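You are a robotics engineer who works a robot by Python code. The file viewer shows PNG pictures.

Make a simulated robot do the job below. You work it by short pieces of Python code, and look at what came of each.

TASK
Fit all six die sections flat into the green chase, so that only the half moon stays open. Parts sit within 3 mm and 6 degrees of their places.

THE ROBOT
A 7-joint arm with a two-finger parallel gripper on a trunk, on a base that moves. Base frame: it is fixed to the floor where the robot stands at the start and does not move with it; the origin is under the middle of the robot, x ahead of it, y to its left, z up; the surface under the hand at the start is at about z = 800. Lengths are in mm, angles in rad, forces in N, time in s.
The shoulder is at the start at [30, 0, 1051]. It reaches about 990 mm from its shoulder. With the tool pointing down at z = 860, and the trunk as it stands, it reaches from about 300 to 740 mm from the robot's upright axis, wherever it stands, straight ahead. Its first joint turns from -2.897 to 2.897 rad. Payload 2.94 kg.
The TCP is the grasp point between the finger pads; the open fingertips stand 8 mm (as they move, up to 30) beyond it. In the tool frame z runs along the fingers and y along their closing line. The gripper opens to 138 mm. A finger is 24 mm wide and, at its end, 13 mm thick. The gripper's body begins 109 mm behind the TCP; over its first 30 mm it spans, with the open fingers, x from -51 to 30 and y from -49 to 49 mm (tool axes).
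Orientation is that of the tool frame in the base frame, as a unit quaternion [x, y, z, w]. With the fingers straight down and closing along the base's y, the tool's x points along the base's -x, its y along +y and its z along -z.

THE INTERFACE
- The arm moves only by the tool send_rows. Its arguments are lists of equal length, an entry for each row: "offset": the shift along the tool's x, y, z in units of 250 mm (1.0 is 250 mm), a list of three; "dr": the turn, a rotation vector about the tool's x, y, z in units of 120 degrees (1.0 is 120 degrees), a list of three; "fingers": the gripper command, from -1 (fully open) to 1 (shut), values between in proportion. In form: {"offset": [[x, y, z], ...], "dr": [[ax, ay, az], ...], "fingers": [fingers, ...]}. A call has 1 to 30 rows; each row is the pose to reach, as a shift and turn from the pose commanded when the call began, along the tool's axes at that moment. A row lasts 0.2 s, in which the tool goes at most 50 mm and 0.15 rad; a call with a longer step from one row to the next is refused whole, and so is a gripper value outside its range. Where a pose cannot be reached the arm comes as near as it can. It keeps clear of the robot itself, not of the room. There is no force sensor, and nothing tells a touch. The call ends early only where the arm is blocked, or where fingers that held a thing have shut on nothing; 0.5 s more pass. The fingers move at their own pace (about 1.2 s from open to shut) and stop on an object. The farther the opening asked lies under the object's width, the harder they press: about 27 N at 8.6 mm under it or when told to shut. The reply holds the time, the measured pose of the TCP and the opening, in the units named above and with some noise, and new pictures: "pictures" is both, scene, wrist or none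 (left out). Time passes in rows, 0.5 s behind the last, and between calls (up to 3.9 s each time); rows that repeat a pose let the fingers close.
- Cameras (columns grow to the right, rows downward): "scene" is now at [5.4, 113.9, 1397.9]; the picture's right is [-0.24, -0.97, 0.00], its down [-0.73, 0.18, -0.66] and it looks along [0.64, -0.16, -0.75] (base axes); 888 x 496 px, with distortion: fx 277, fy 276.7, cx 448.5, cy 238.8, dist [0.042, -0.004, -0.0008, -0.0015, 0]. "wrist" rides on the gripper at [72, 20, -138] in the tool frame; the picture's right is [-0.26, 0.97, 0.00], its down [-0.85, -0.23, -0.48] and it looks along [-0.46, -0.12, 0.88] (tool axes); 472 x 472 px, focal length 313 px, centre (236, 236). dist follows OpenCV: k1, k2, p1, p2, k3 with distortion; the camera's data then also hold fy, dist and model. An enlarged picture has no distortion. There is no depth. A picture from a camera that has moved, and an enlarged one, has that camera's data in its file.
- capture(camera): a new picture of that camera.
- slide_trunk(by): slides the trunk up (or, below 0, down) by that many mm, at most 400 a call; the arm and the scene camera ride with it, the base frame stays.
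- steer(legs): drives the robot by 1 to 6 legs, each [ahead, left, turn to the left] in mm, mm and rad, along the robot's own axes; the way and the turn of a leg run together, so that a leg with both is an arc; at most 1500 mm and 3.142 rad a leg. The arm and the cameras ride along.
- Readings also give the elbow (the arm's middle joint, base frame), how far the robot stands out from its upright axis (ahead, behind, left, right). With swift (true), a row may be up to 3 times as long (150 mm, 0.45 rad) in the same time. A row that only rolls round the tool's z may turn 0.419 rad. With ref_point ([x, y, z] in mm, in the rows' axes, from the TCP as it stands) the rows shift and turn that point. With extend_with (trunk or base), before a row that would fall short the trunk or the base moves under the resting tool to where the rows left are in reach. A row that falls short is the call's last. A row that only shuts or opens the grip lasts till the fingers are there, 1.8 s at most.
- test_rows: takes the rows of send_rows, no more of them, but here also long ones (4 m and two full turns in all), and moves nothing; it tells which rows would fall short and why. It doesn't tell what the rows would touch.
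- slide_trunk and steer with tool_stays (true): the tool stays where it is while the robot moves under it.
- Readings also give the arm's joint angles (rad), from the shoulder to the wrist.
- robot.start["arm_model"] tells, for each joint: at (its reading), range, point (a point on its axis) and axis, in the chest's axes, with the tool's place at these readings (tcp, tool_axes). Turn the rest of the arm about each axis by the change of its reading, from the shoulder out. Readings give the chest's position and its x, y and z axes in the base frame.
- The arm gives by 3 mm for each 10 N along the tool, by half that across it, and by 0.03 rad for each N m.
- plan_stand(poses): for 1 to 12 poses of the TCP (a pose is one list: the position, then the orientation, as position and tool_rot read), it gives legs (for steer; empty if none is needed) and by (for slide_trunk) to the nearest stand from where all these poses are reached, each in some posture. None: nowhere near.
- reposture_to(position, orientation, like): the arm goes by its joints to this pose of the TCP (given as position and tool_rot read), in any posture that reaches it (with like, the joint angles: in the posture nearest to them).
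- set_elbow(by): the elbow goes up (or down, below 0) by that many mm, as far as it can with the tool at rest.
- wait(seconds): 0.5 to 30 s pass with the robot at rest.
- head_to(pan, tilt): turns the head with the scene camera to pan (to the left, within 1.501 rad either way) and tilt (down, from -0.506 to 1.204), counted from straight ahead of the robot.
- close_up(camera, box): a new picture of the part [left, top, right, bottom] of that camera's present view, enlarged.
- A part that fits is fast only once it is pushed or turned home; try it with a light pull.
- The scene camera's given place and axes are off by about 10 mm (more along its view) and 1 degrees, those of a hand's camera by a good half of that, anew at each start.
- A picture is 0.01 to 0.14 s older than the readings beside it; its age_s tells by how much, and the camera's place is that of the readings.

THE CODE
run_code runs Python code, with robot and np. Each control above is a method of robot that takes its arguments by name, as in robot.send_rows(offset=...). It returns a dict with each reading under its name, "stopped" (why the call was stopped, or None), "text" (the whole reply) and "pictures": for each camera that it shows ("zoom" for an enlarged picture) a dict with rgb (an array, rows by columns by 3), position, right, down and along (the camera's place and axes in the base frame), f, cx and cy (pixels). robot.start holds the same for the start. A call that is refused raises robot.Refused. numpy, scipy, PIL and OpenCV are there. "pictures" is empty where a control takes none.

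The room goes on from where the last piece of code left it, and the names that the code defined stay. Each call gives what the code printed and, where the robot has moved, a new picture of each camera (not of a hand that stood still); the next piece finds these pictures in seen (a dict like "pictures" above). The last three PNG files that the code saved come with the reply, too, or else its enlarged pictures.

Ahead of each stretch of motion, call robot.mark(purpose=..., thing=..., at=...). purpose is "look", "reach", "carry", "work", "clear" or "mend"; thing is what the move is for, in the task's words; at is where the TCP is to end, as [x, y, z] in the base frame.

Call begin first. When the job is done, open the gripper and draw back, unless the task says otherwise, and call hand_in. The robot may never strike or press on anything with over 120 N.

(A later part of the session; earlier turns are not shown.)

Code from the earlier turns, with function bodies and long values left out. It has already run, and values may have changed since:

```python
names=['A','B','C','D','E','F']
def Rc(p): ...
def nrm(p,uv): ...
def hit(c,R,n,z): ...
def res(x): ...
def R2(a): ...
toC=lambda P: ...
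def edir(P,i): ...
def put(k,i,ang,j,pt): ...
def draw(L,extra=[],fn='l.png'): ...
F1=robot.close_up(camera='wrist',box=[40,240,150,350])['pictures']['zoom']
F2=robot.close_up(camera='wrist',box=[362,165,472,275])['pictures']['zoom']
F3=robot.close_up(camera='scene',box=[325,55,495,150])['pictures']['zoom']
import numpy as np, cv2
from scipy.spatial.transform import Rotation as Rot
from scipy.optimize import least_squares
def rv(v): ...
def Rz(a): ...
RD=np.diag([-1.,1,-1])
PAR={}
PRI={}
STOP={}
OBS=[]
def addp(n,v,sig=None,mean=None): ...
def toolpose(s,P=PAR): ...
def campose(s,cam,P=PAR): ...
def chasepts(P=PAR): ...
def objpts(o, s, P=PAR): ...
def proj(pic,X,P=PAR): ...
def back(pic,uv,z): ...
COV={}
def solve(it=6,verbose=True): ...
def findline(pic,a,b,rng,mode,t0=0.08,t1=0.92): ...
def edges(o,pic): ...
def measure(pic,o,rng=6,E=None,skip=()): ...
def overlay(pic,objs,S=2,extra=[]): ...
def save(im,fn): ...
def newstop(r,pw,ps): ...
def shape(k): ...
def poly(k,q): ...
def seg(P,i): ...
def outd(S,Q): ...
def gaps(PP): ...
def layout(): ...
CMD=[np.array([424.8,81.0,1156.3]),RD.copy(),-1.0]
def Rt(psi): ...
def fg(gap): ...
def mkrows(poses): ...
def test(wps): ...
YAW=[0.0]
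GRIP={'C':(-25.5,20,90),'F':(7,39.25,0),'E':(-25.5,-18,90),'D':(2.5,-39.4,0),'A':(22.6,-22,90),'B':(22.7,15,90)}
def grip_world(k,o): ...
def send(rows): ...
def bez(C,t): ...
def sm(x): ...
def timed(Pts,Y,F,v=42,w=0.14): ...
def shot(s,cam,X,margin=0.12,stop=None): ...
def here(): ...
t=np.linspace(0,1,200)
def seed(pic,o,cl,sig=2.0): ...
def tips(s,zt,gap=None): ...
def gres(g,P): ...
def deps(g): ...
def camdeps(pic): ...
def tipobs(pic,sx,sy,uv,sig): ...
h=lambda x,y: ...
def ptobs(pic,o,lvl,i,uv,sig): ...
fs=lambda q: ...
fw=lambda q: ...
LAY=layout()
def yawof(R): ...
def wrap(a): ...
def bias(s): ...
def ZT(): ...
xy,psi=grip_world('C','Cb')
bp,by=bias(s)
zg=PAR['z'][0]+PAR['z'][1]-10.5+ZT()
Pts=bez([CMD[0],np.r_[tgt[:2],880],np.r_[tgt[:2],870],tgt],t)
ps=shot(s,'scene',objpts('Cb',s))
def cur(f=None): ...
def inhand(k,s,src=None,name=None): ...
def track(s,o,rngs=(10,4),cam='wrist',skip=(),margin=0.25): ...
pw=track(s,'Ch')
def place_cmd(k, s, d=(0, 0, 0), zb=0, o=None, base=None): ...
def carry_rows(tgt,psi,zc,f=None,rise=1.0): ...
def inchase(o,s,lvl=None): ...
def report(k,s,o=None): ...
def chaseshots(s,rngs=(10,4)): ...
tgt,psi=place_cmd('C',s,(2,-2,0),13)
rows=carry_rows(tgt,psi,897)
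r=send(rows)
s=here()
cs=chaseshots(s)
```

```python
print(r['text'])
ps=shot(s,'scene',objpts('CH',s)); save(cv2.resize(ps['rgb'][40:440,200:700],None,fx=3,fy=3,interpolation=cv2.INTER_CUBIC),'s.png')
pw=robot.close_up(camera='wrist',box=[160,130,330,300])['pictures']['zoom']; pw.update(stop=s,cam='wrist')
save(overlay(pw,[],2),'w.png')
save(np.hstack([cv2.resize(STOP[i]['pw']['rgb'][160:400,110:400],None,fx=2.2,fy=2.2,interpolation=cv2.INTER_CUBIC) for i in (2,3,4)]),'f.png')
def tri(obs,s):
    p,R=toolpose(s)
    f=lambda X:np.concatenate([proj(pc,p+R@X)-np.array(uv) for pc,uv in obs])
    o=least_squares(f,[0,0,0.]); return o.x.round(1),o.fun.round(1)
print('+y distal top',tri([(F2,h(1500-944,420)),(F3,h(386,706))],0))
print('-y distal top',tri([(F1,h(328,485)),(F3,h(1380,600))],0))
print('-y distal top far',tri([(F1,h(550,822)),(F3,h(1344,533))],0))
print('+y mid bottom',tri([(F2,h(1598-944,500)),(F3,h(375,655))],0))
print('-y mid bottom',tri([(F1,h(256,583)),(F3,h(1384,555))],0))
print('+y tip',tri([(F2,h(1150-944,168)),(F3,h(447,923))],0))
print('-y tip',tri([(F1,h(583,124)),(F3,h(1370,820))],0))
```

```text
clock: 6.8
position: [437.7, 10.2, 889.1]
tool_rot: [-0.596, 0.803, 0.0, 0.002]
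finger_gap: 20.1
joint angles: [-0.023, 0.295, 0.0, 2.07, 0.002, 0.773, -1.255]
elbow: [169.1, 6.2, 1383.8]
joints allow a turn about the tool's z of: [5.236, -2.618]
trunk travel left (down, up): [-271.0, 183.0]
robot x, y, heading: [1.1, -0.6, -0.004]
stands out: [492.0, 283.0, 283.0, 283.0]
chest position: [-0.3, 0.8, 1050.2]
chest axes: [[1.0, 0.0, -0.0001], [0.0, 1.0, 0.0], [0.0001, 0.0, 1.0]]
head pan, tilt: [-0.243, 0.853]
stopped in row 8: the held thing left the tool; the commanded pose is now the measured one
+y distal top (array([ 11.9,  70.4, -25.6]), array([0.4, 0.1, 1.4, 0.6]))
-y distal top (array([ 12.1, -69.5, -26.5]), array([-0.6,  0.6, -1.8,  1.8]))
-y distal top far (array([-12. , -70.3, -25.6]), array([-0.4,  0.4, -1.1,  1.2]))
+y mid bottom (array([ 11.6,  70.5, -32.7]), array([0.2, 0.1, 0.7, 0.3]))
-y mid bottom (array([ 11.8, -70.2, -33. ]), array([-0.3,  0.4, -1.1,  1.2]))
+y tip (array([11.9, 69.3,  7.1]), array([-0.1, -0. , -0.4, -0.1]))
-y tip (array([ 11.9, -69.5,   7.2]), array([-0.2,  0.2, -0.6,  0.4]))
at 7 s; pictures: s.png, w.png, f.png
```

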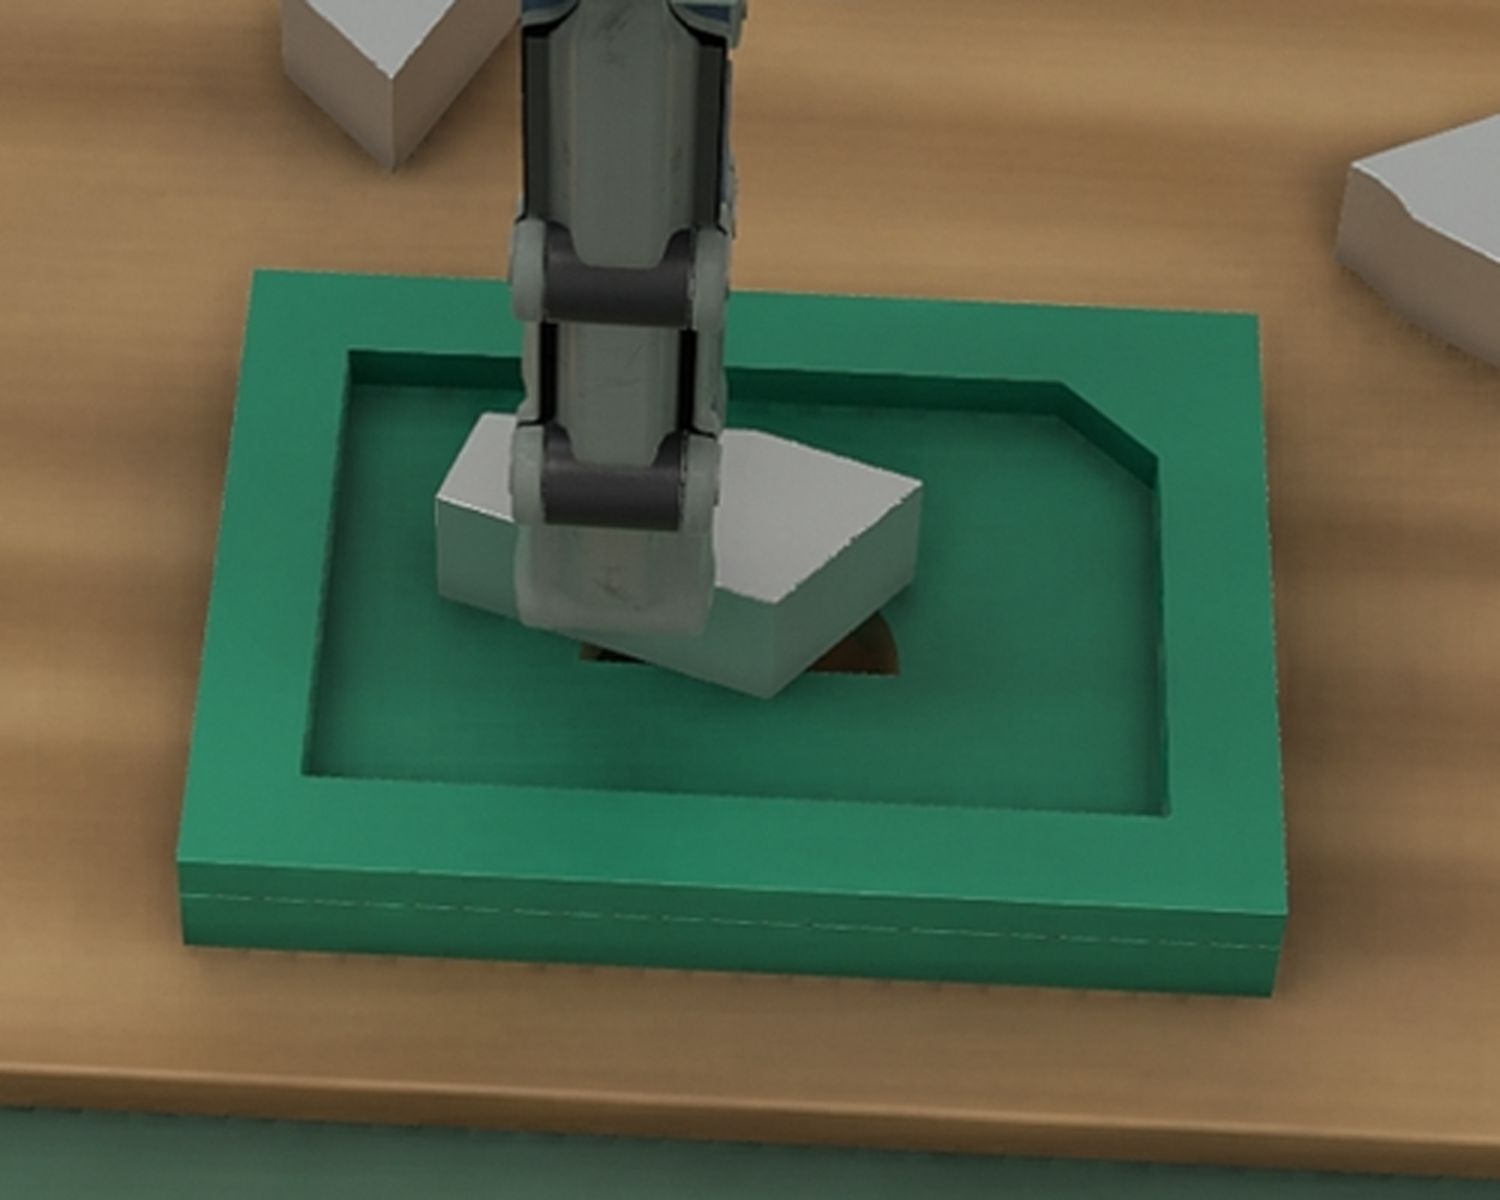

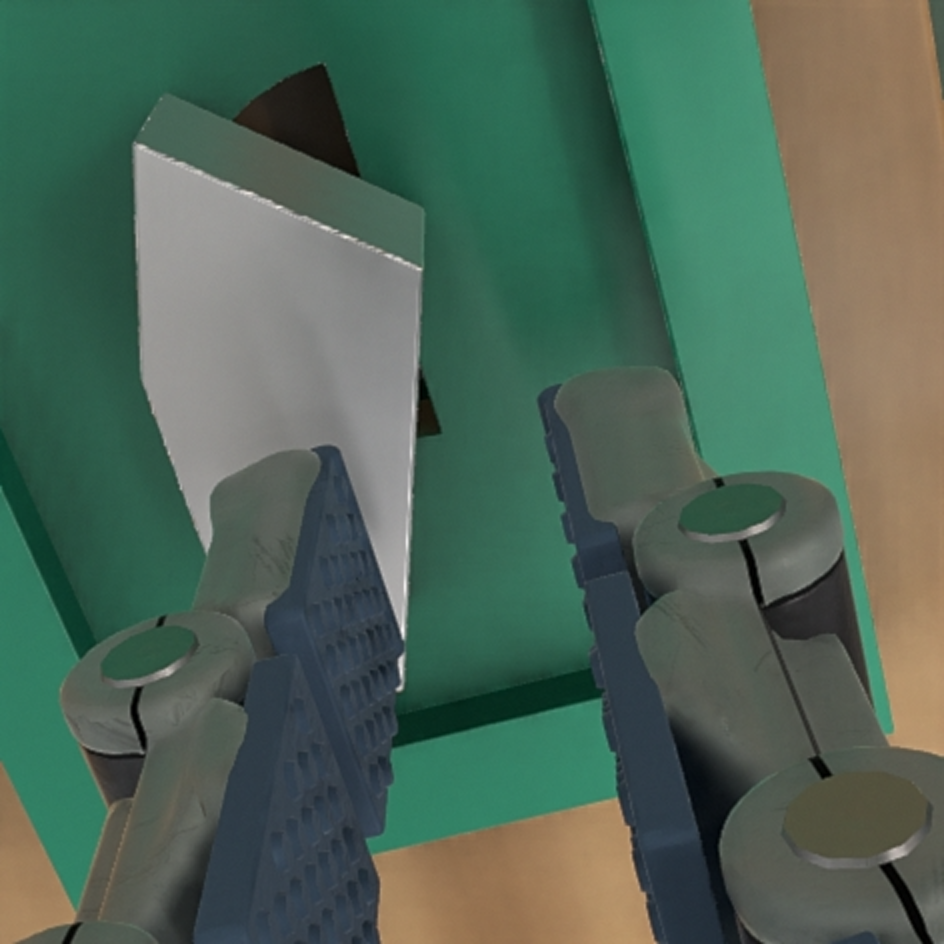

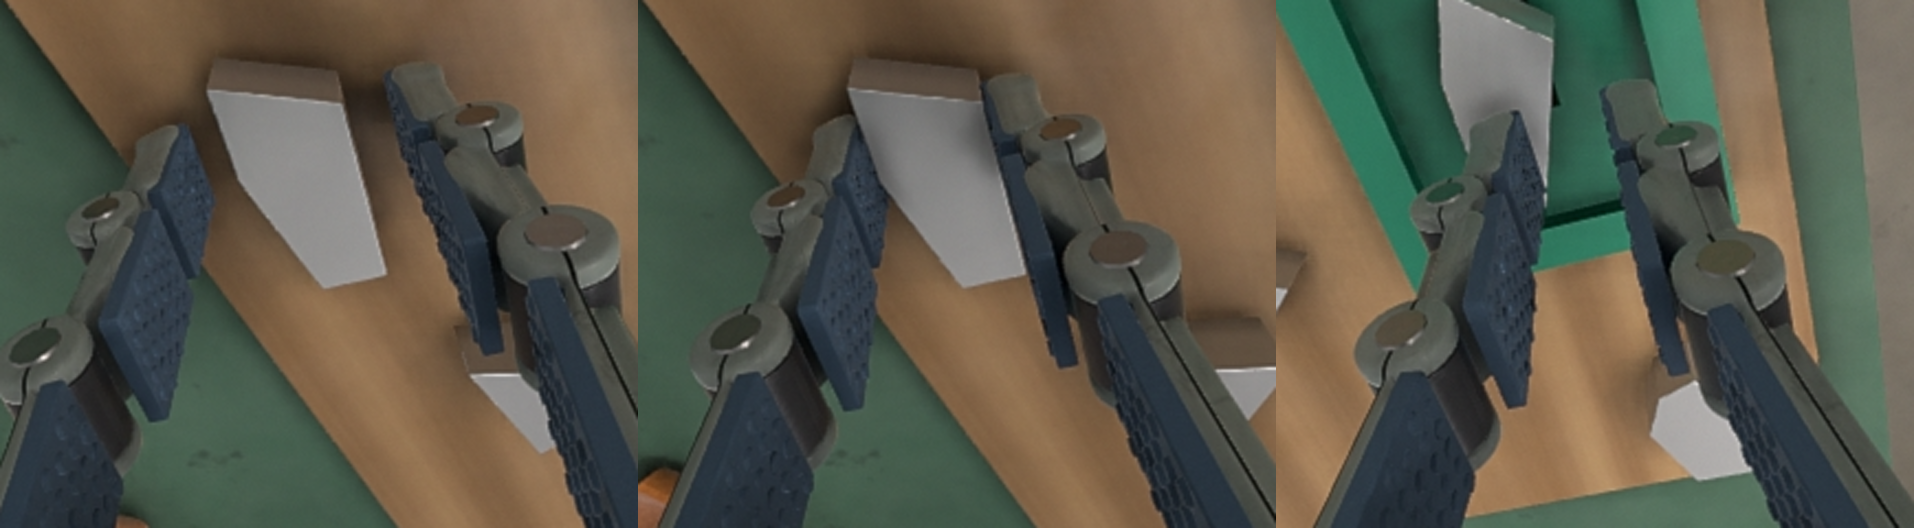

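```python
CMD[0]=np.array(r['position'],float); CMD[1]=Rot.from_quat(r['tool_rot']).as_matrix(); YAW[0]=yawof(CMD[1]); STOP[s]['cmd']=(CMD[0].copy(),CMD[1].copy())
measure(ps,'CH',3); print('scene chase residuals',gres(OBS[-1],PAR).round(1))
pB=shot(s,'wrist',objpts('Bb',s),0.3)
addp('Cp',[PAR['CH'][0]+10,PAR['CH'][1]+15,PAR['CH'][2]-0.28])
seed(pw,'Cp',{1:h(404,689),0:h(423,268),4:h(134,143),3:h(141,378)})
f3=lambda x,y:(x/3+200-.33,y/3+40-.33)
seed(ps,'Cp',{0:f3(775,602),1:f3(436,495),2:f3(483,412),3:f3(757,431),4:f3(922,482)})
for g in (8,4):
    for p in cs[:2]: measure(p,'CH',g)
    measure(pB,'Bb',g*2); solve()
measure(pw,'Cp',3,skip=(1,)); measure(ps,'Cp',3,skip=(2,)); 
ptobs(pw,'CH',1,9,h(324,62),1);ptobs(pw,'CH',1,10,h(441,433),1)
solve()
for n in ['mw','ms','z','cd','CH','n4','zt0','zt1','Cp']: print(n,PAR[n],COV[n])
print(inchase('Cp',s).round(1),np.degrees(PAR['Cp'][2]-PAR['CH'][2]))
def intool(pic,uv,x=12):
    c,R=campose(pic['stop'],'wrist'); p,Rt_=toolpose(pic['stop']); c=Rt_.T@(c-p); d=Rt_.T@R@np.array([(uv[0]+.5-pic['cx'])/pic['f'],(uv[1]+.5-pic['cy'])/pic['f'],1]); return c+d*(x-c[0])/d[0]
def rect_tool(pic,y0,y1,z0,z1,x=12,S=12):
    p,R=toolpose(pic['stop']); yy,zz=np.meshgrid(np.arange(y0,y1,1/S),np.arange(z0,z1,1/S))
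    U=proj(pic,np.stack([np.full_like(yy,x),yy,zz],-1)@R.T+p).astype(np.float32)
    return cv2.remap(pic['rgb'],U[...,0],U[...,1],cv2.INTER_CUBIC)
p2=[g['pic'] for g in OBS if g.get('stop')==2 and g['cam']=='wrist'][0]; p3=[g['pic'] for g in OBS if g.get('stop')==3 and g['cam']=='wrist'][0]
ims=[]
for p,g in((p2,50.3),(p3,29.6),(pw,20.1)):
    im=rect_tool(p,g/2-8,g/2+25,-25,40)[:,:390].copy(); im[:,96]=(255,0,0); im[:,96+13*12]=(255,0,0); ims.append(im)
save(np.hstack(ims),'f.png')
def centroid(P):
    x,y=P.T; c=x*np.roll(y,-1)-np.roll(x,-1)*y; A=c.sum()/2
    return np.array([((x+np.roll(x,-1))*c).sum(),((y+np.roll(y,-1))*c).sum()])/6/A,abs(A)
LAY=layout()
for k in names: print(k,centroid(poly(k,LAY[k])),poly(k,LAY[k]).round(1).tolist())
```

```text
scene chase residuals [ 0.8  0.4 -0.4  0.  -0.  -0.2  0.  -0.  -0.1  0.   0.2 -0.2 -1.  -0.3  0.4  0.  -0.  -0.4]
n 372 med 0.32 out 1
n 372 med 0.31 out 1
n 374 med 0.32 out 1
mw [ 3.617 -1.851  8.24   0.006  0.003  0.011] [0.3   0.259 0.752 0.001 0.001 0.001]
ms [  1.213   7.839 -16.405  -0.009   0.011   0.013] [0.702 0.858 1.009 0.001 0.001 0.001]
z [811.074  21.384  11.967   7.536] [0.767 0.141 0.178 0.163]
cd [ 40.23   60.307  14.081  15.679 -10.995  22.985] [0.051 0.073 0.092 0.039 0.116 0.101]
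CH [447.702 -11.643  -0.28 ] [0.221 0.228 0.001]
n4 [ 0.177 -0.194  0.052 -0.    -0.    -0.001] [0.163 0.17  0.163 0.001 0.001 0.001]
zt0 [6.697] [0.728]
zt1 [28.706] [0.836]
Cp [454.908  -2.702  -0.611] [0.884 0.887 0.03 ]
[[-16.9  -4.4]
 [ -0.1  44.3]
 [ 16.4  38.6]
 [ 15.5  -0.5]
 [  7.2 -25.1]] -18.96270612388694
gaps [0.536 0.832] 0.15045506545950416
A (array([ 22.273, -31.187]), np.float64(1628.0298332231464)) [[10.2, -59.7], [4.6, -16.9], [12.5, -0.8], [39.7, -12.6], [39.6, -46.1], [25.8, -59.8]]
B (array([26.491, 13.141]), np.float64(1109.076634739617)) [[39.7, -11.7], [12.1, 0.3], [4.6, 16.6], [39.7, 41.2]]
C (array([-26.159,  28.422]), np.float64(1462.3023736633065)) [[-39.8, 8.2], [-39.7, 59.7], [-22.4, 59.7], [-10.4, 22.4], [-10.4, -3.5]]
D (array([-13.021, -43.73 ]), np.float64(1430.3662330767622)) [[-39.7, -59.8], [-39.6, -44.3], [-9.6, -22.6], [3.9, -18.3], [9.2, -59.7]]
E (array([-27.371, -16.068]), np.float64(1001.9235381845705)) [[-39.7, -43.4], [-39.6, 7.2], [-10.3, -4.5], [-10.4, -22.1]]
F (array([ 8.862, 43.054]), np.float64(1847.1949115300665)) [[39.8, 59.8], [39.8, 42.3], [4.1, 17.2], [-9.6, 22.0], [-21.5, 59.7]]
at 7 s; pictures: f.png
```

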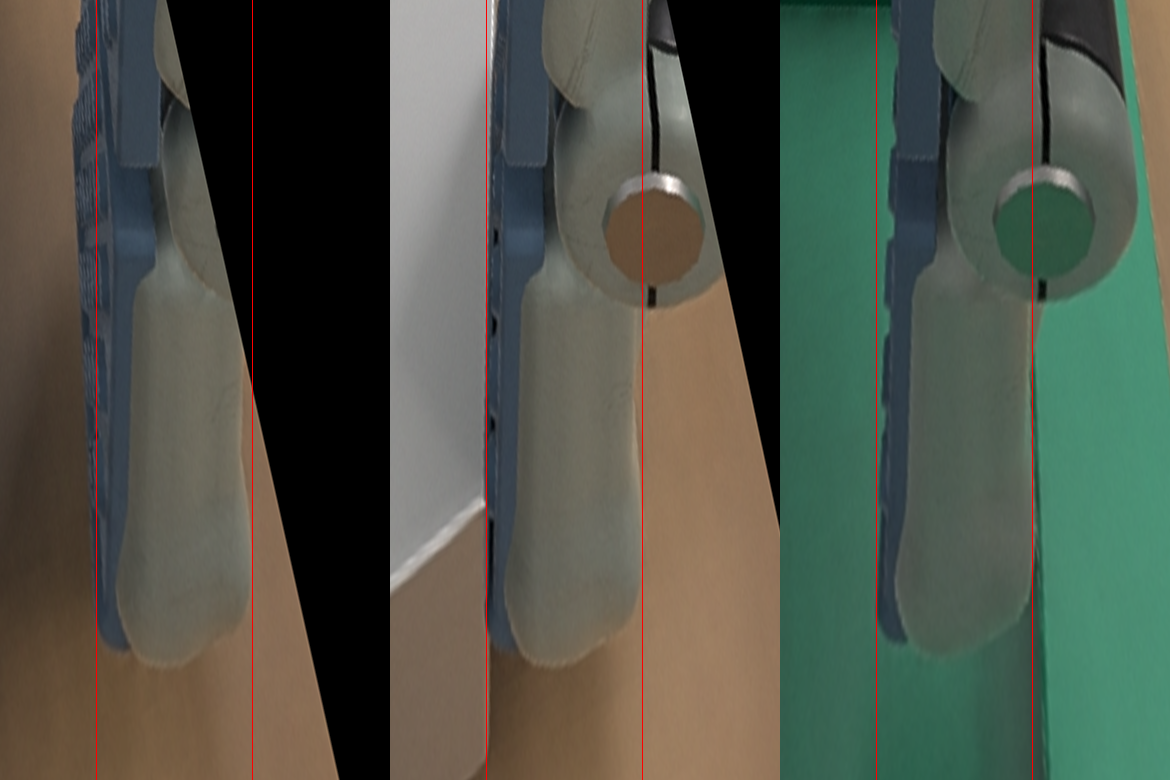

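```python
def reach_rows(tgt,psi,zc,f,v=36):
    p0=CMD[0]; t=np.linspace(0,1,100); d=tgt[:2]-p0[:2]; Ld=np.linalg.norm(d); u=d/Ld; b=min(30,Ld/2.2)
    z1=tgt[2]+0.65*(zc-tgt[2]); z0=p0[2]+0.65*(zc-p0[2])
    Pts=np.vstack([bez([p0,[*p0[:2],z0]],t),bez([[*p0[:2],z0],[*p0[:2],zc],[*(p0[:2]+u*b),zc]],t),bez([[*(p0[:2]+u*b),zc],[*(tgt[:2]-u*b),zc]],t),bez([[*(tgt[:2]-u*b),zc],[*tgt[:2],zc],[*tgt[:2],z1]],t),bez([[*tgt[:2],z1],tgt],t)])
    fr=np.clip((Pts[:,:2]-p0[:2])@u/Ld,0,1)
    return timed2(Pts,YAW[0]+(psi-YAW[0])*fr,np.where(fr>0.01,f,CMD[2]),v)
def timed2(Pts,Y,F,v=36,w=0.14,vz=14):
    D=np.diff(Pts,axis=0)
    c=np.r_[0,np.cumsum(np.maximum(np.sqrt((D[:,0]**2+D[:,1]**2)/v**2+D[:,2]**2/vz**2),abs(np.diff(Y))/w))+1e-9]
    n=max(2,int(np.ceil(c[-1])))
    while True:
        sp=np.minimum(1,np.minimum(0.5*np.arange(1,n+1),0.4*np.arange(n,0,-1)))
        if sp.sum()>=c[-1]: break
        n+=1
    s=np.cumsum(sp)/sp.sum()*c[-1]
    return [tuple(np.interp(x,c,a) for a in (Pts[:,0],Pts[:,1],Pts[:,2],Y,F)) for x in s]
# rename the fallen state so that 'Cp' is kept for the seated one
PAR['Cp0']=PAR.pop('Cp')
for g in OBS:
    if g['obj']=='Cp': g['obj']='Cp0'
PAR['Ch0']=PAR.pop('Ch'); PRI['Ch0']=PRI.pop('Ch')
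for g in OBS:
    if g['obj']=='Ch': g['obj']='Ch0'
GRIP['C']=(-25.05,25,90)
xy,psi=grip_world('C','Cp0'); bp,by=bias(s); print(xy,np.degrees(psi),bp,by)
zg=PAR['z'][:3].sum()-11.3+ZT()
tgt=np.r_[xy,zg]-bp
rows=reach_rows(tgt,psi-by,CMD[0][2],fg(42),v=14); print(np.array(rows))
robot.mark(purpose='mend',thing='die section',at=tgt.tolist())
r=send(rows); s=here()
pw=track(s,'Cp0',(14,4))
print(grip_world('C','Cp0'),zg,toolpose(s)[0],yawof(toolpose(s)[1]),toolpose(s)[1][:,2])
save(overlay(pw,['Cp0'],2,tips(s,ZT())),'w.png')
```

```text
[451.989  -5.948] 54.974990567470876 [ 0.124 -0.548 -1.119] 0.0017125054713389432
[[440.18    7.469 889.1     1.221   0.391]
 [445.14    2.007 889.1     1.109   0.391]
 [450.1    -3.456 887.047   0.998   0.391]
 [451.866  -5.4   876.662   0.958   0.391]
 [451.866  -5.4   867.72    0.958   0.391]
 [451.866  -5.4   863.249   0.958   0.391]]
rows 6 stopped None t 8.5 pos [451.3, -6.4, 861.8] err [-0.566 -1.    -1.449] rot err [ 0.004 -0.003  0.003] gap 42.1 j [-0.035, 0.375, -0.059, 2.04, 0.037, 0.724, -1.007] chest [-0.5, 0.8, 1050.2]
stop 5 cam-derived err [-0.411 -1.809 -0.67 ] [ 1.  -2.3  3.7]
Cp0 wrist edges 5 [454.762  -2.942  -0.611]
(array([451.846,  -6.19 ]), np.float64(0.9603187677231135)) 862.1301380219859 [451.609  -6.871 862.627] 0.9614584828966359 [ 0.002  0.001 -1.   ]
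at 8 s; pictures: scene, wrist, w.png
```

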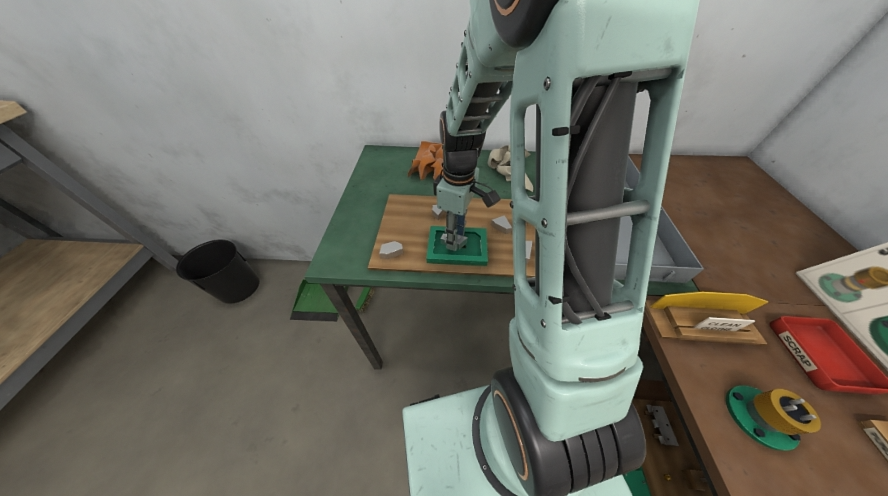

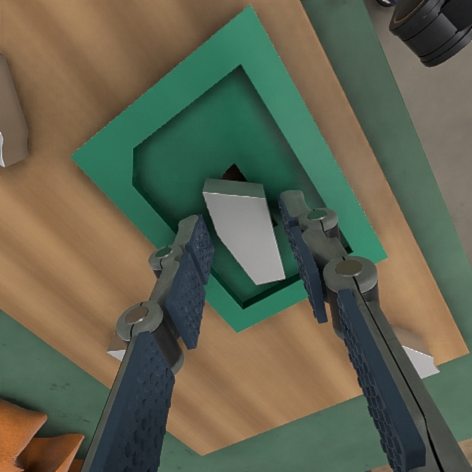

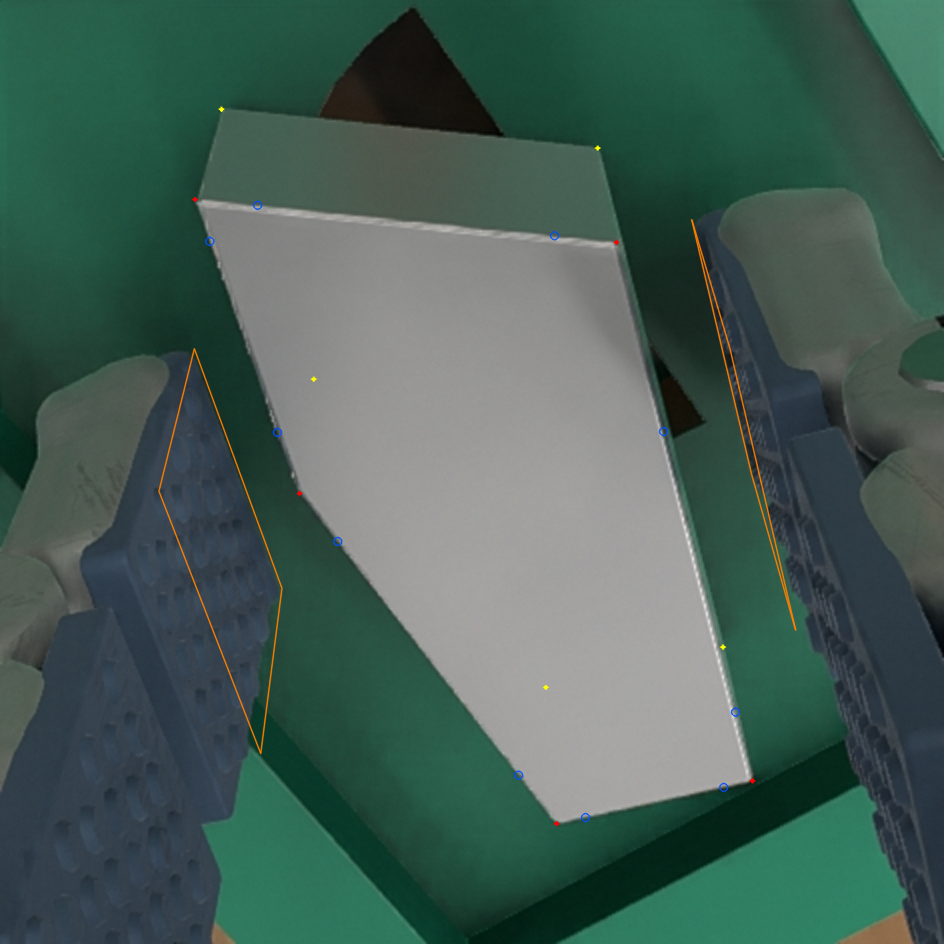

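```python
cs=chaseshots(s)
for p in cs[:2]: measure(p,'CH',4)
solve()
robot.mark(purpose='mend',thing='die section',at=(CMD[0]+[0,0,3]).tolist())
r=send([cur(1.0)]); s=here()
inhand('C',s,'Cp0','Ch1'); print(PAR['Ch1'])
pa=track(s,'Ch1')
c=cur(); r=send([(c[0],c[1],c[2]+1.5,c[3],1.0),(c[0],c[1],c[2]+3,c[3],1.0)]); s=here()
addp('Ch2',PAR['Ch1'],np.array([3,3,.2,2,.1,.1]))
pb=track(s,'Ch2',(14,4))
save(np.hstack([overlay(pa,['Ch1'],2),overlay(pb,['Ch2'],2)]),'w.png')
ps=shot(s,'scene',objpts('CH',s)); save(overlay(ps,['Ch2'],3)[300:1200,700:2000],'s.png')
```

```text
n 398 med 0.33 out 1
rows 1 stopped None t 9.2 pos [451.3, -6.3, 861.8] err [-0.566 -0.9   -1.449] rot err [ 0.004 -0.003  0.003] gap 29.5 j [-0.035, 0.375, -0.059, 2.04, 0.037, 0.724, -1.007] chest [-0.4, 0.8, 1050.2]
stop 6 cam-derived err [-0.365 -1.698 -0.646] [ 1.  -2.7  3.9]
[  5.214  -0.29   -1.573 -18.175   0.002   0.002]
Ch1 wrist edges 5 [  4.891  -0.542  -1.571 -18.173   0.006  -0.001]
rows 2 stopped None t 9.9 pos [451.4, -6.0, 865.1] err [-0.466 -0.6   -1.149] rot err [ 0.004 -0.003  0.003] gap 29.5 j [-0.035, 0.37, -0.059, 2.039, 0.035, 0.731, -1.007] chest [-0.3, 0.8, 1050.2]
stop 7 cam-derived err [ 0.097 -1.247 -0.751] [ 2.1 -1.7  3.9]
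Ch2 wrist edges 5 [  4.787  -0.496  -1.571 -17.918   0.006   0.002]
at 10 s; pictures: scene, wrist, w.png, s.png
```

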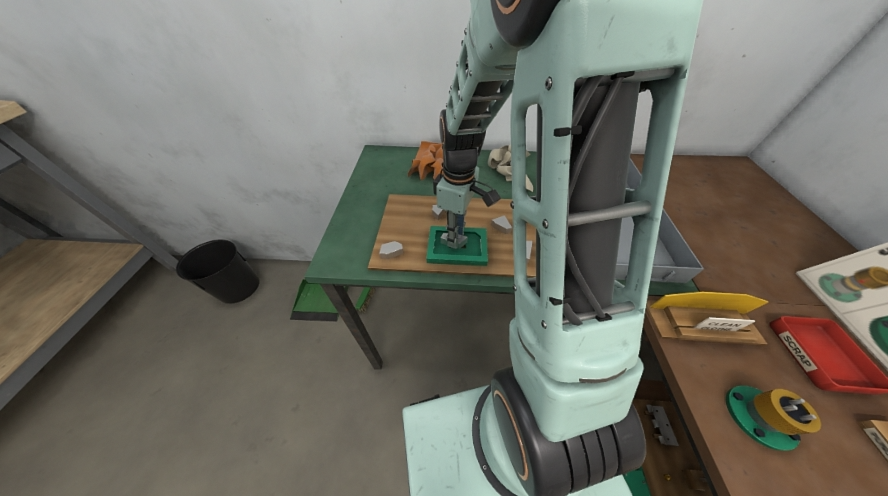

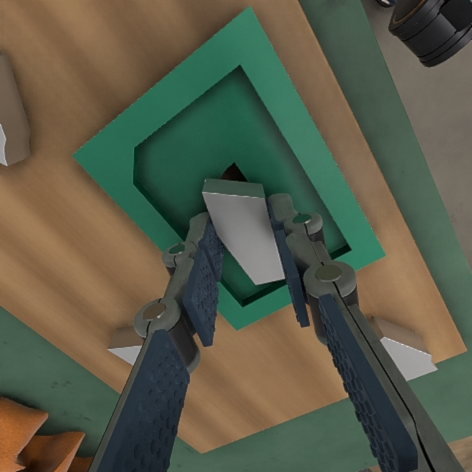

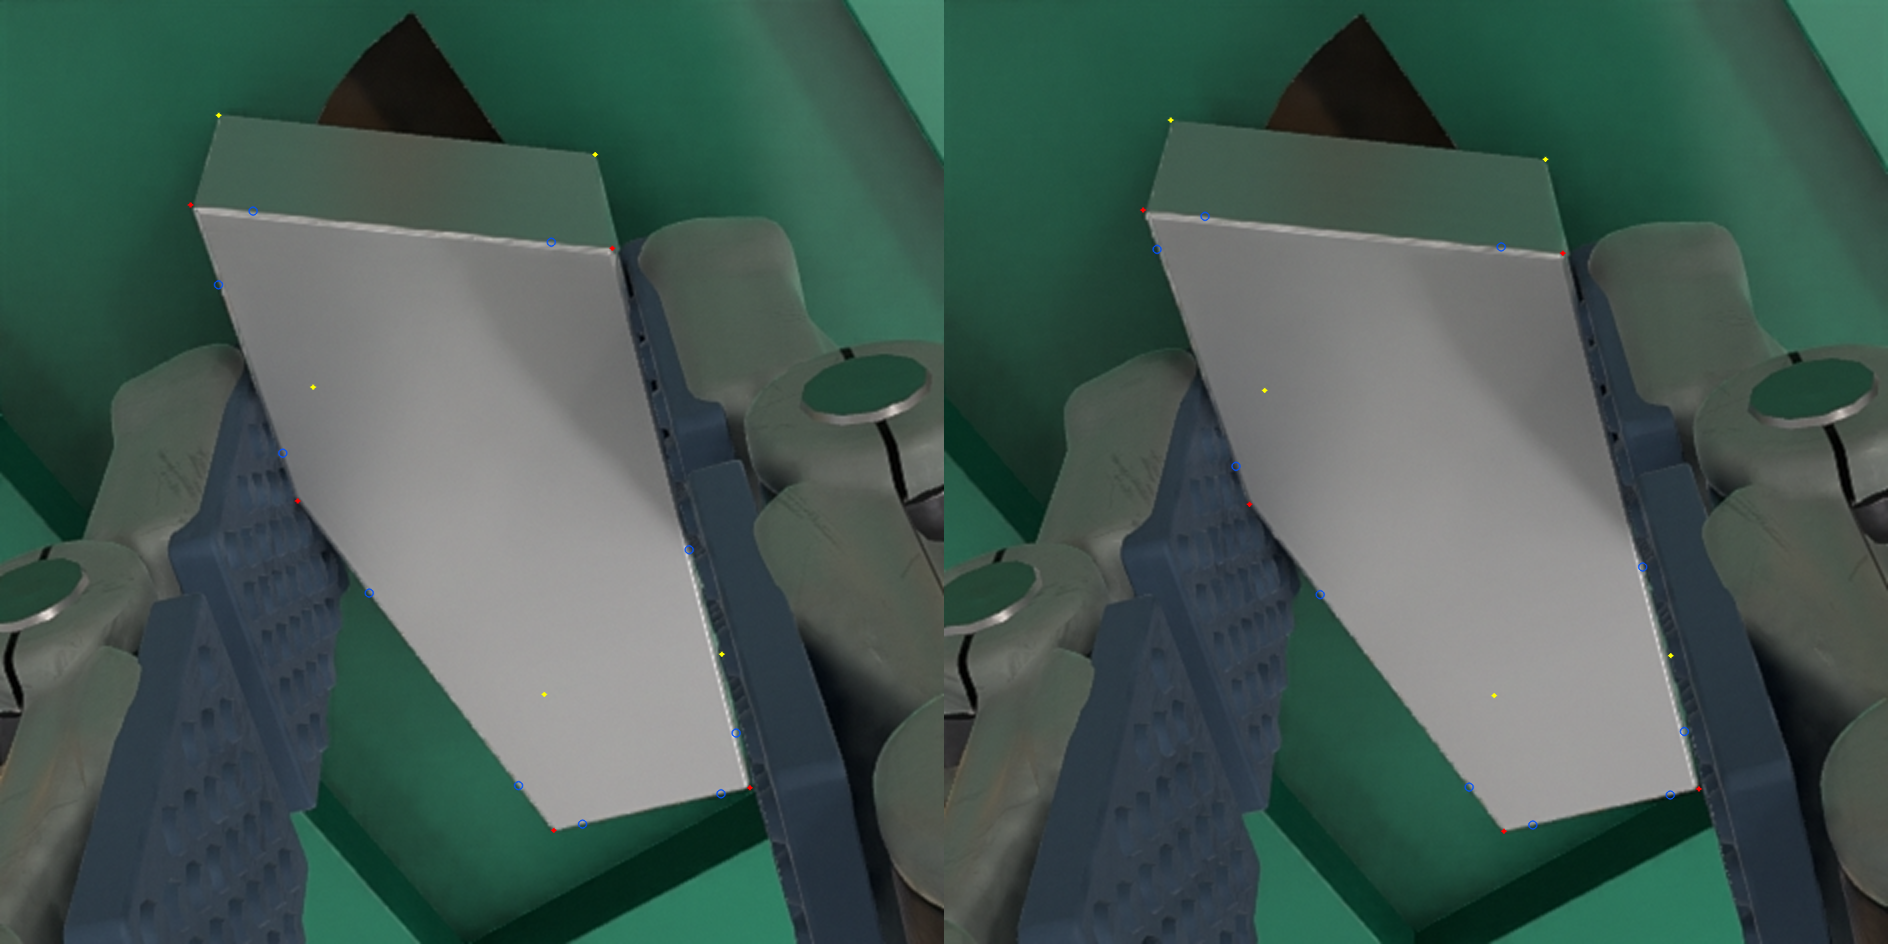

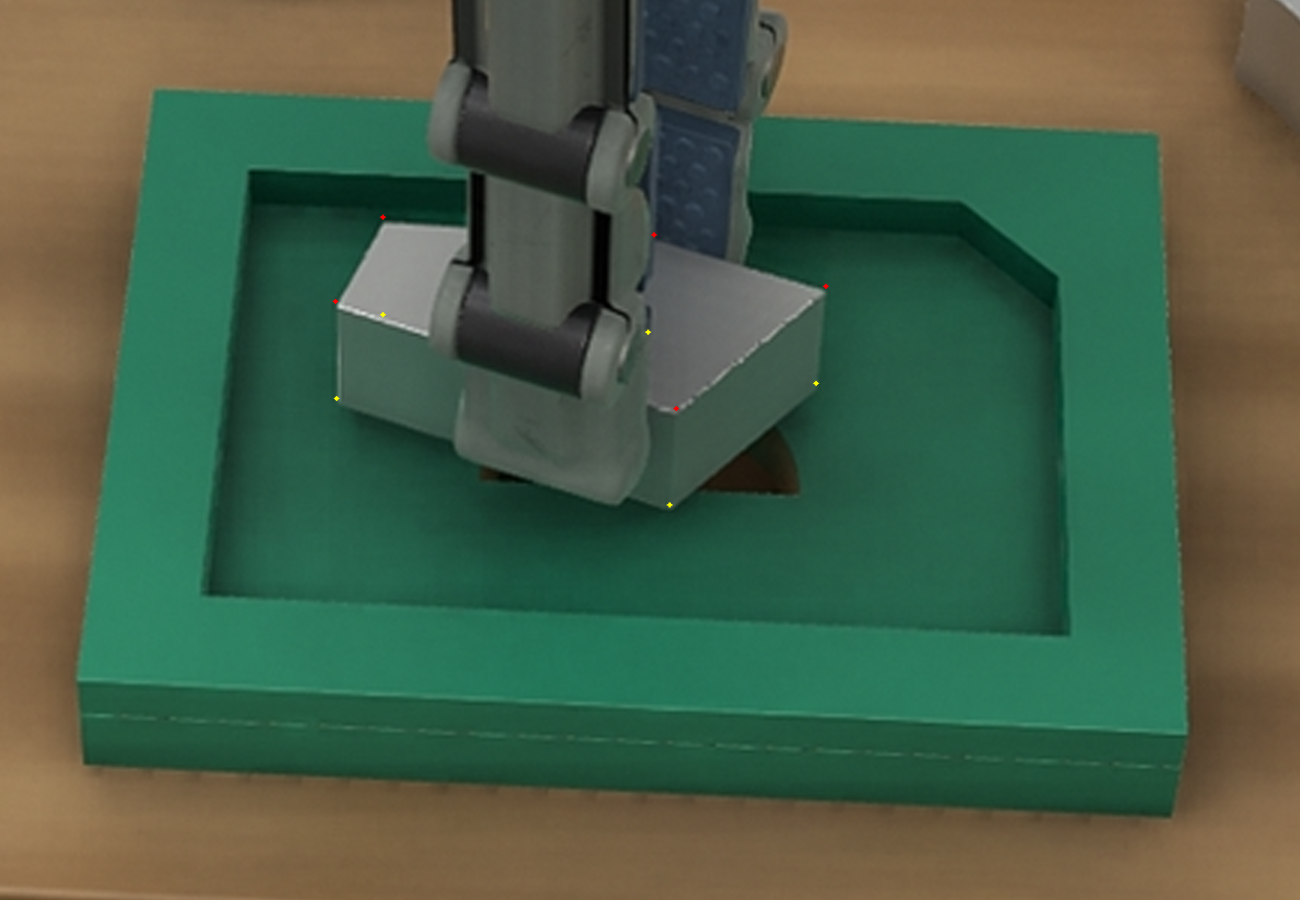

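```python
measure(ps,'Ch2',3,skip=(2,)); measure(ps,'CH',3); solve(); print(PAR['Ch2'])
tgt,psi=place_cmd('C',s,(1.5,-1.5,0),2.5,'Ch2'); print(tgt,np.degrees(psi))
t=np.linspace(0,1,200)
rows=timed2(bez([CMD[0],tgt],t),YAW[0]+(psi-YAW[0])*np.clip(t/0.75,0,1),np.full(200,1.0),v=12,w=0.12)
robot.mark(purpose='carry',thing='die section',at=tgt.tolist())
r=send(rows); s=here()
cs=chaseshots(s)
for g in (6,3):
    for p in cs[:2]: measure(p,'CH',g)
    solve(4,False)
addp('Ch3',PAR['Ch2'],np.array([3,3,.2,2,.1,.1]))
pb=track(s,'Ch3',(14,4))
ps=shot(s,'scene',objpts('CH',s)); measure(ps,'Ch3',3,skip=(2,)); measure(ps,'CH',3); solve(); print(PAR['Ch3'])
report('C',s,'Ch3')
save(np.hstack([overlay(pb,['Ch3','CH'],2),np.vstack([overlay(p,['CH'],1) for p in cs[:2]])]),'w.png')
save(overlay(ps,['Ch3'],3)[300:1200,700:2000],'s.png')
```

```text
n 444 med 0.32 out 1
[  4.887  -0.542  -1.57  -18.2     0.006  -0.003]
[431.583  17.992 866.223] 73.66118008209195
rows 5 stopped None t 11.3 pos [432.8, 18.4, 865.3] err [ 1.217  0.408 -0.923] rot err [-0.002 -0.004 -0.003] gap 29.5 j [-0.026, 0.326, 0.021, 2.105, -0.012, 0.707, -1.229] chest [-0.3, 0.8, 1050.2]
stop 8 cam-derived err [ 1.661 -1.98   0.602] [-0.5 -4.  -2.7]
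Ch3 wrist edges 5 [  4.849  -0.534  -1.574 -17.827   0.002   0.006]
n 494 med 0.33 out 1
[  5.106  -0.59   -1.573 -18.235  -0.007   0.001]
{'C-wall0': [2.82, 3.38], 'C-wall1': [1.34, 1.56]} bottom over floor [3.4 3.4 3.6 3.6 3.6]
at 11 s; pictures: scene, wrist, w.png, s.png
```

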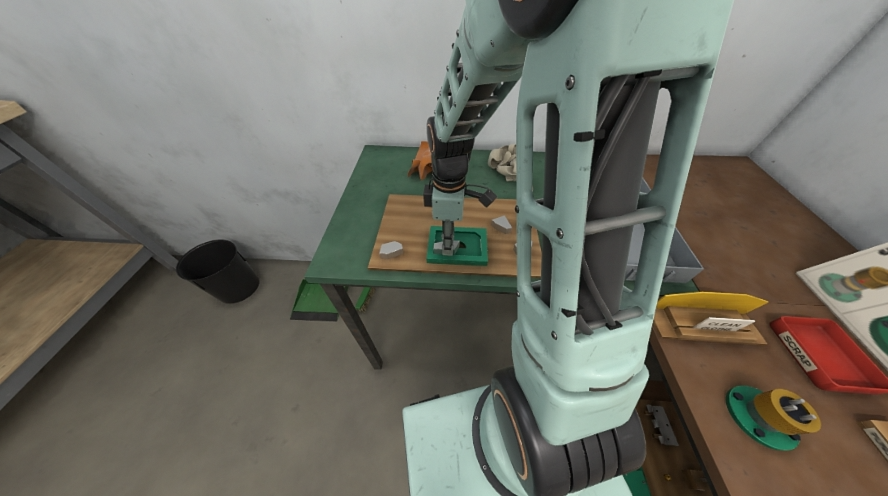

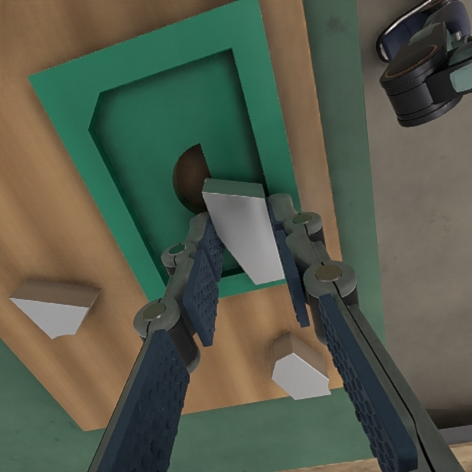

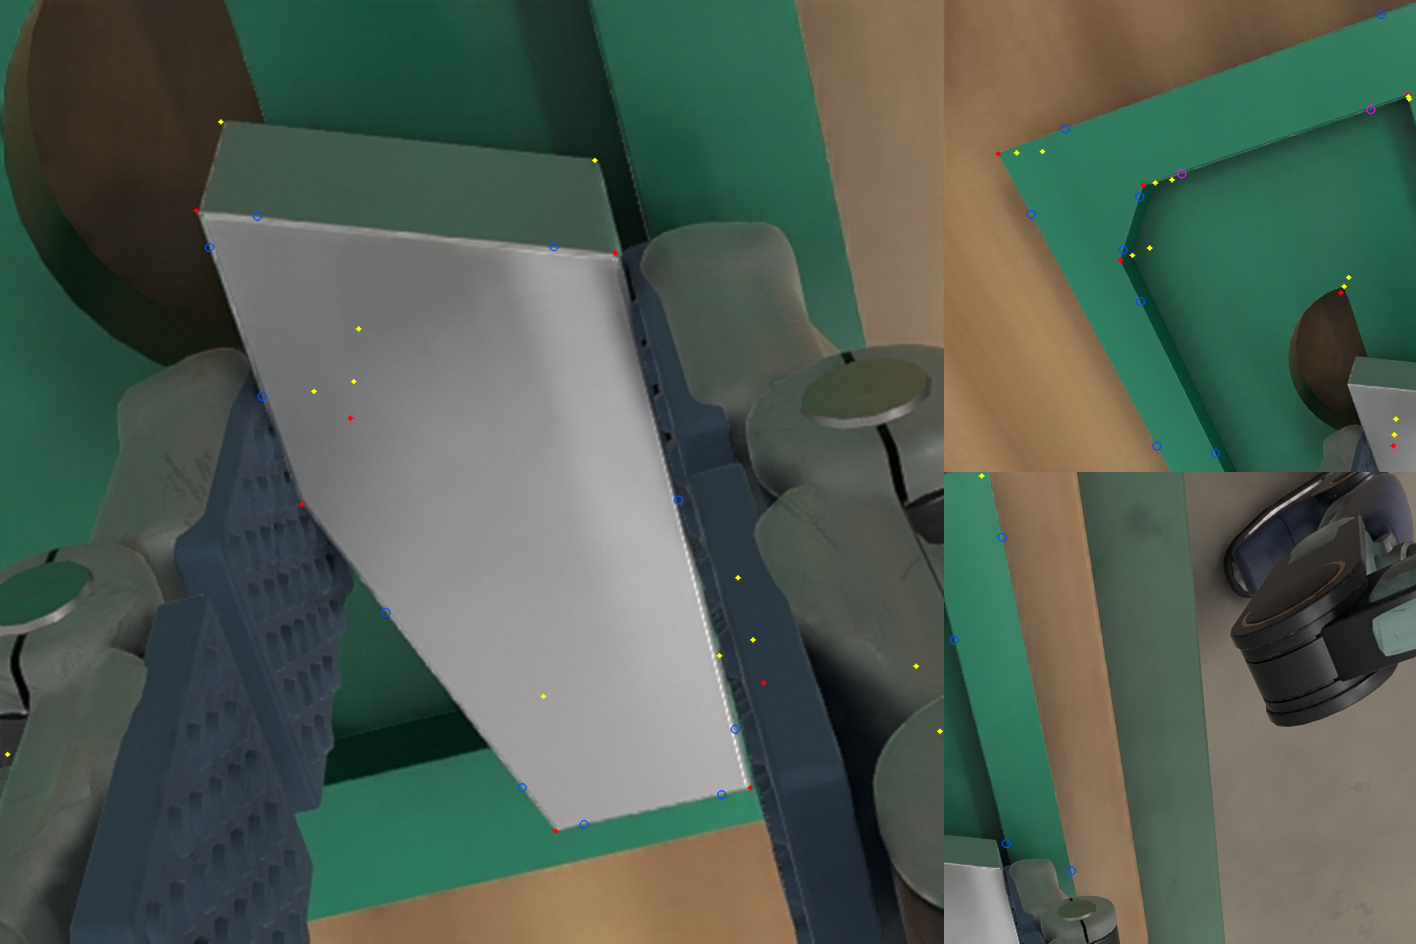

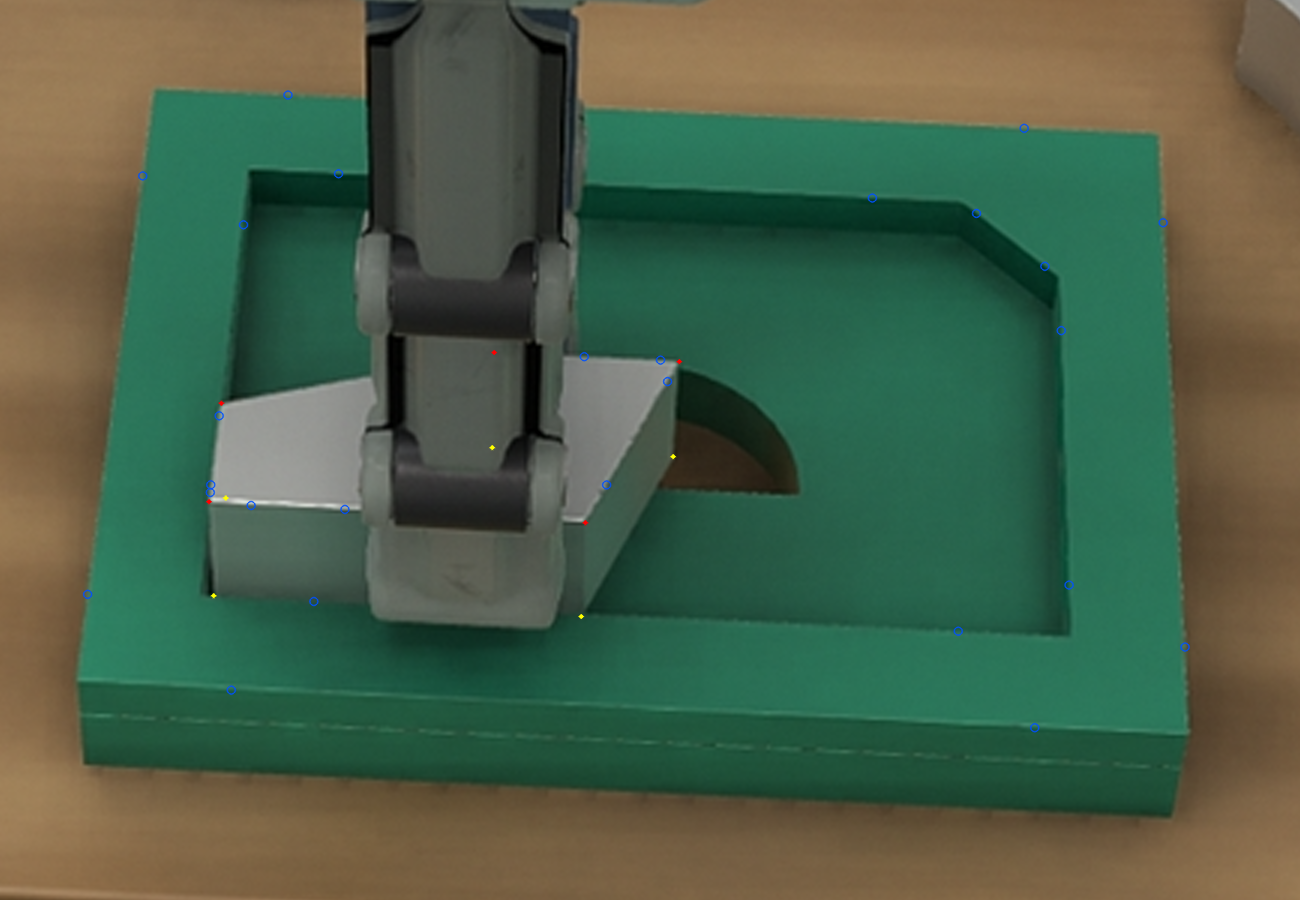

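```python
for i in STOP: print(i,PAR['n%d'%i][:3],'true-read',toolpose(i)[0]-STOP[i]['read'][0])
def look(k,o,prev=None,wskip=(),sskip=(),show=True,scene=True):
    global s
    s=here()
    cs=chaseshots(s)
    for g in (6,3):
        for p in cs: measure(p,'CH',g)
        solve(4,False)
    if prev: addp(o,PAR[prev],np.array([2,2,.1,.7,.03,.03]))
    pb=track(s,o,(12,4),skip=wskip)
    ps=shot(s,'scene',objpts('CH',s)); measure(ps,'CH',3)
    if scene: measure(ps,o,3,skip=sskip)
    solve(); print(PAR[o],'n',PAR['n%d'%s],'ns',PAR['ns%d'%s])
    report(k,s,o)
    pl=[n for n in PAR if len(n)==2 and n[1]=='p']
    if show:
        save(np.hstack([overlay(pb,[o,'CH']+pl,2),np.vstack([np.hstack([overlay(p,['CH']+pl,1) for p in cs[i:i+2]]) for i in(0,2)])]),'w.png')
        save(overlay(ps,[o]+pl,3)[250:1200,700:2000],'s.png')
    return pb,ps
def line_rows(tgt,psi,n,f=None,zlate=False):
    c=np.array(cur(f)); e=np.array([*tgt,psi,c[4]]); out=[]
    for i in range(1,n+1):
        out.append(tuple(c+(e-c)*i/n))
    return out
tgt,psi=place_cmd('C',s,(-0.5,0.5,0),0.0,'Ch3'); print(tgt,np.degrees(psi))
robot.mark(purpose='carry',thing='die section',at=tgt.tolist())
r=send(line_rows(tgt,psi,3))
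_=look('C','Ch4','Ch3',sskip=(2,))
```

```text
0 [-0.084 -0.443  0.322] true-read [-0.088  0.293  0.022]
1 [-0.367 -0.31  -0.623] true-read [-0.364 -1.124  0.252]
2 [-0.009  0.184  0.217] true-read [-0.274 -1.377  0.766]
3 [ 0. -0.  0.] true-read [-0.239 -1.538  0.568]
4 [ 0.411 -0.71   0.296] true-read [ 0.357 -1.063 -0.875]
5 [0.541 0.205 0.111] true-read [ 0.696 -0.604  0.891]
6 [0. 0. 0.] true-read [ 0.201 -0.799  0.803]
7 [-0.227 -0.168 -0.141] true-read [ 0.336 -0.816  0.257]
8 [-0.605  0.671 -0.394] true-read [-0.161 -1.716  1.132]
[429.058  20.32  862.708] 74.23961456039225
rows 3 stopped None t 12.1 pos [431.1, 18.8, 861.9] err [ 2.042 -1.52  -0.808] rot err [-0.001 -0.006 -0.003] gap 29.5 j [-0.028, 0.326, 0.023, 2.117, -0.012, 0.691, -1.232] chest [-0.2, 0.8, 1050.3]
stop 9 cam-derived err [ 1.608 -0.859  0.362] [ 0.5 -6.2 -2.2]
Ch4 wrist edges 5 [  5.017  -0.559  -1.574 -18.15   -0.      0.001]
n 558 med 0.33 out 6
[  5.003  -0.542  -1.575 -18.098  -0.005   0.003] n [-0.298 -0.596 -0.048 -0.001  0.001 -0.001] ns [ 0.002 -0.024 -0.031  0.    -0.    -0.   ]
{'C-wall0': [0.17, 0.26], 'C-wall1': [0.31, 0.39]} bottom over floor [0.2 0.1 0.3 0.5 0.5]
at 12 s; pictures: scene, wrist, w.png, s.png
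```

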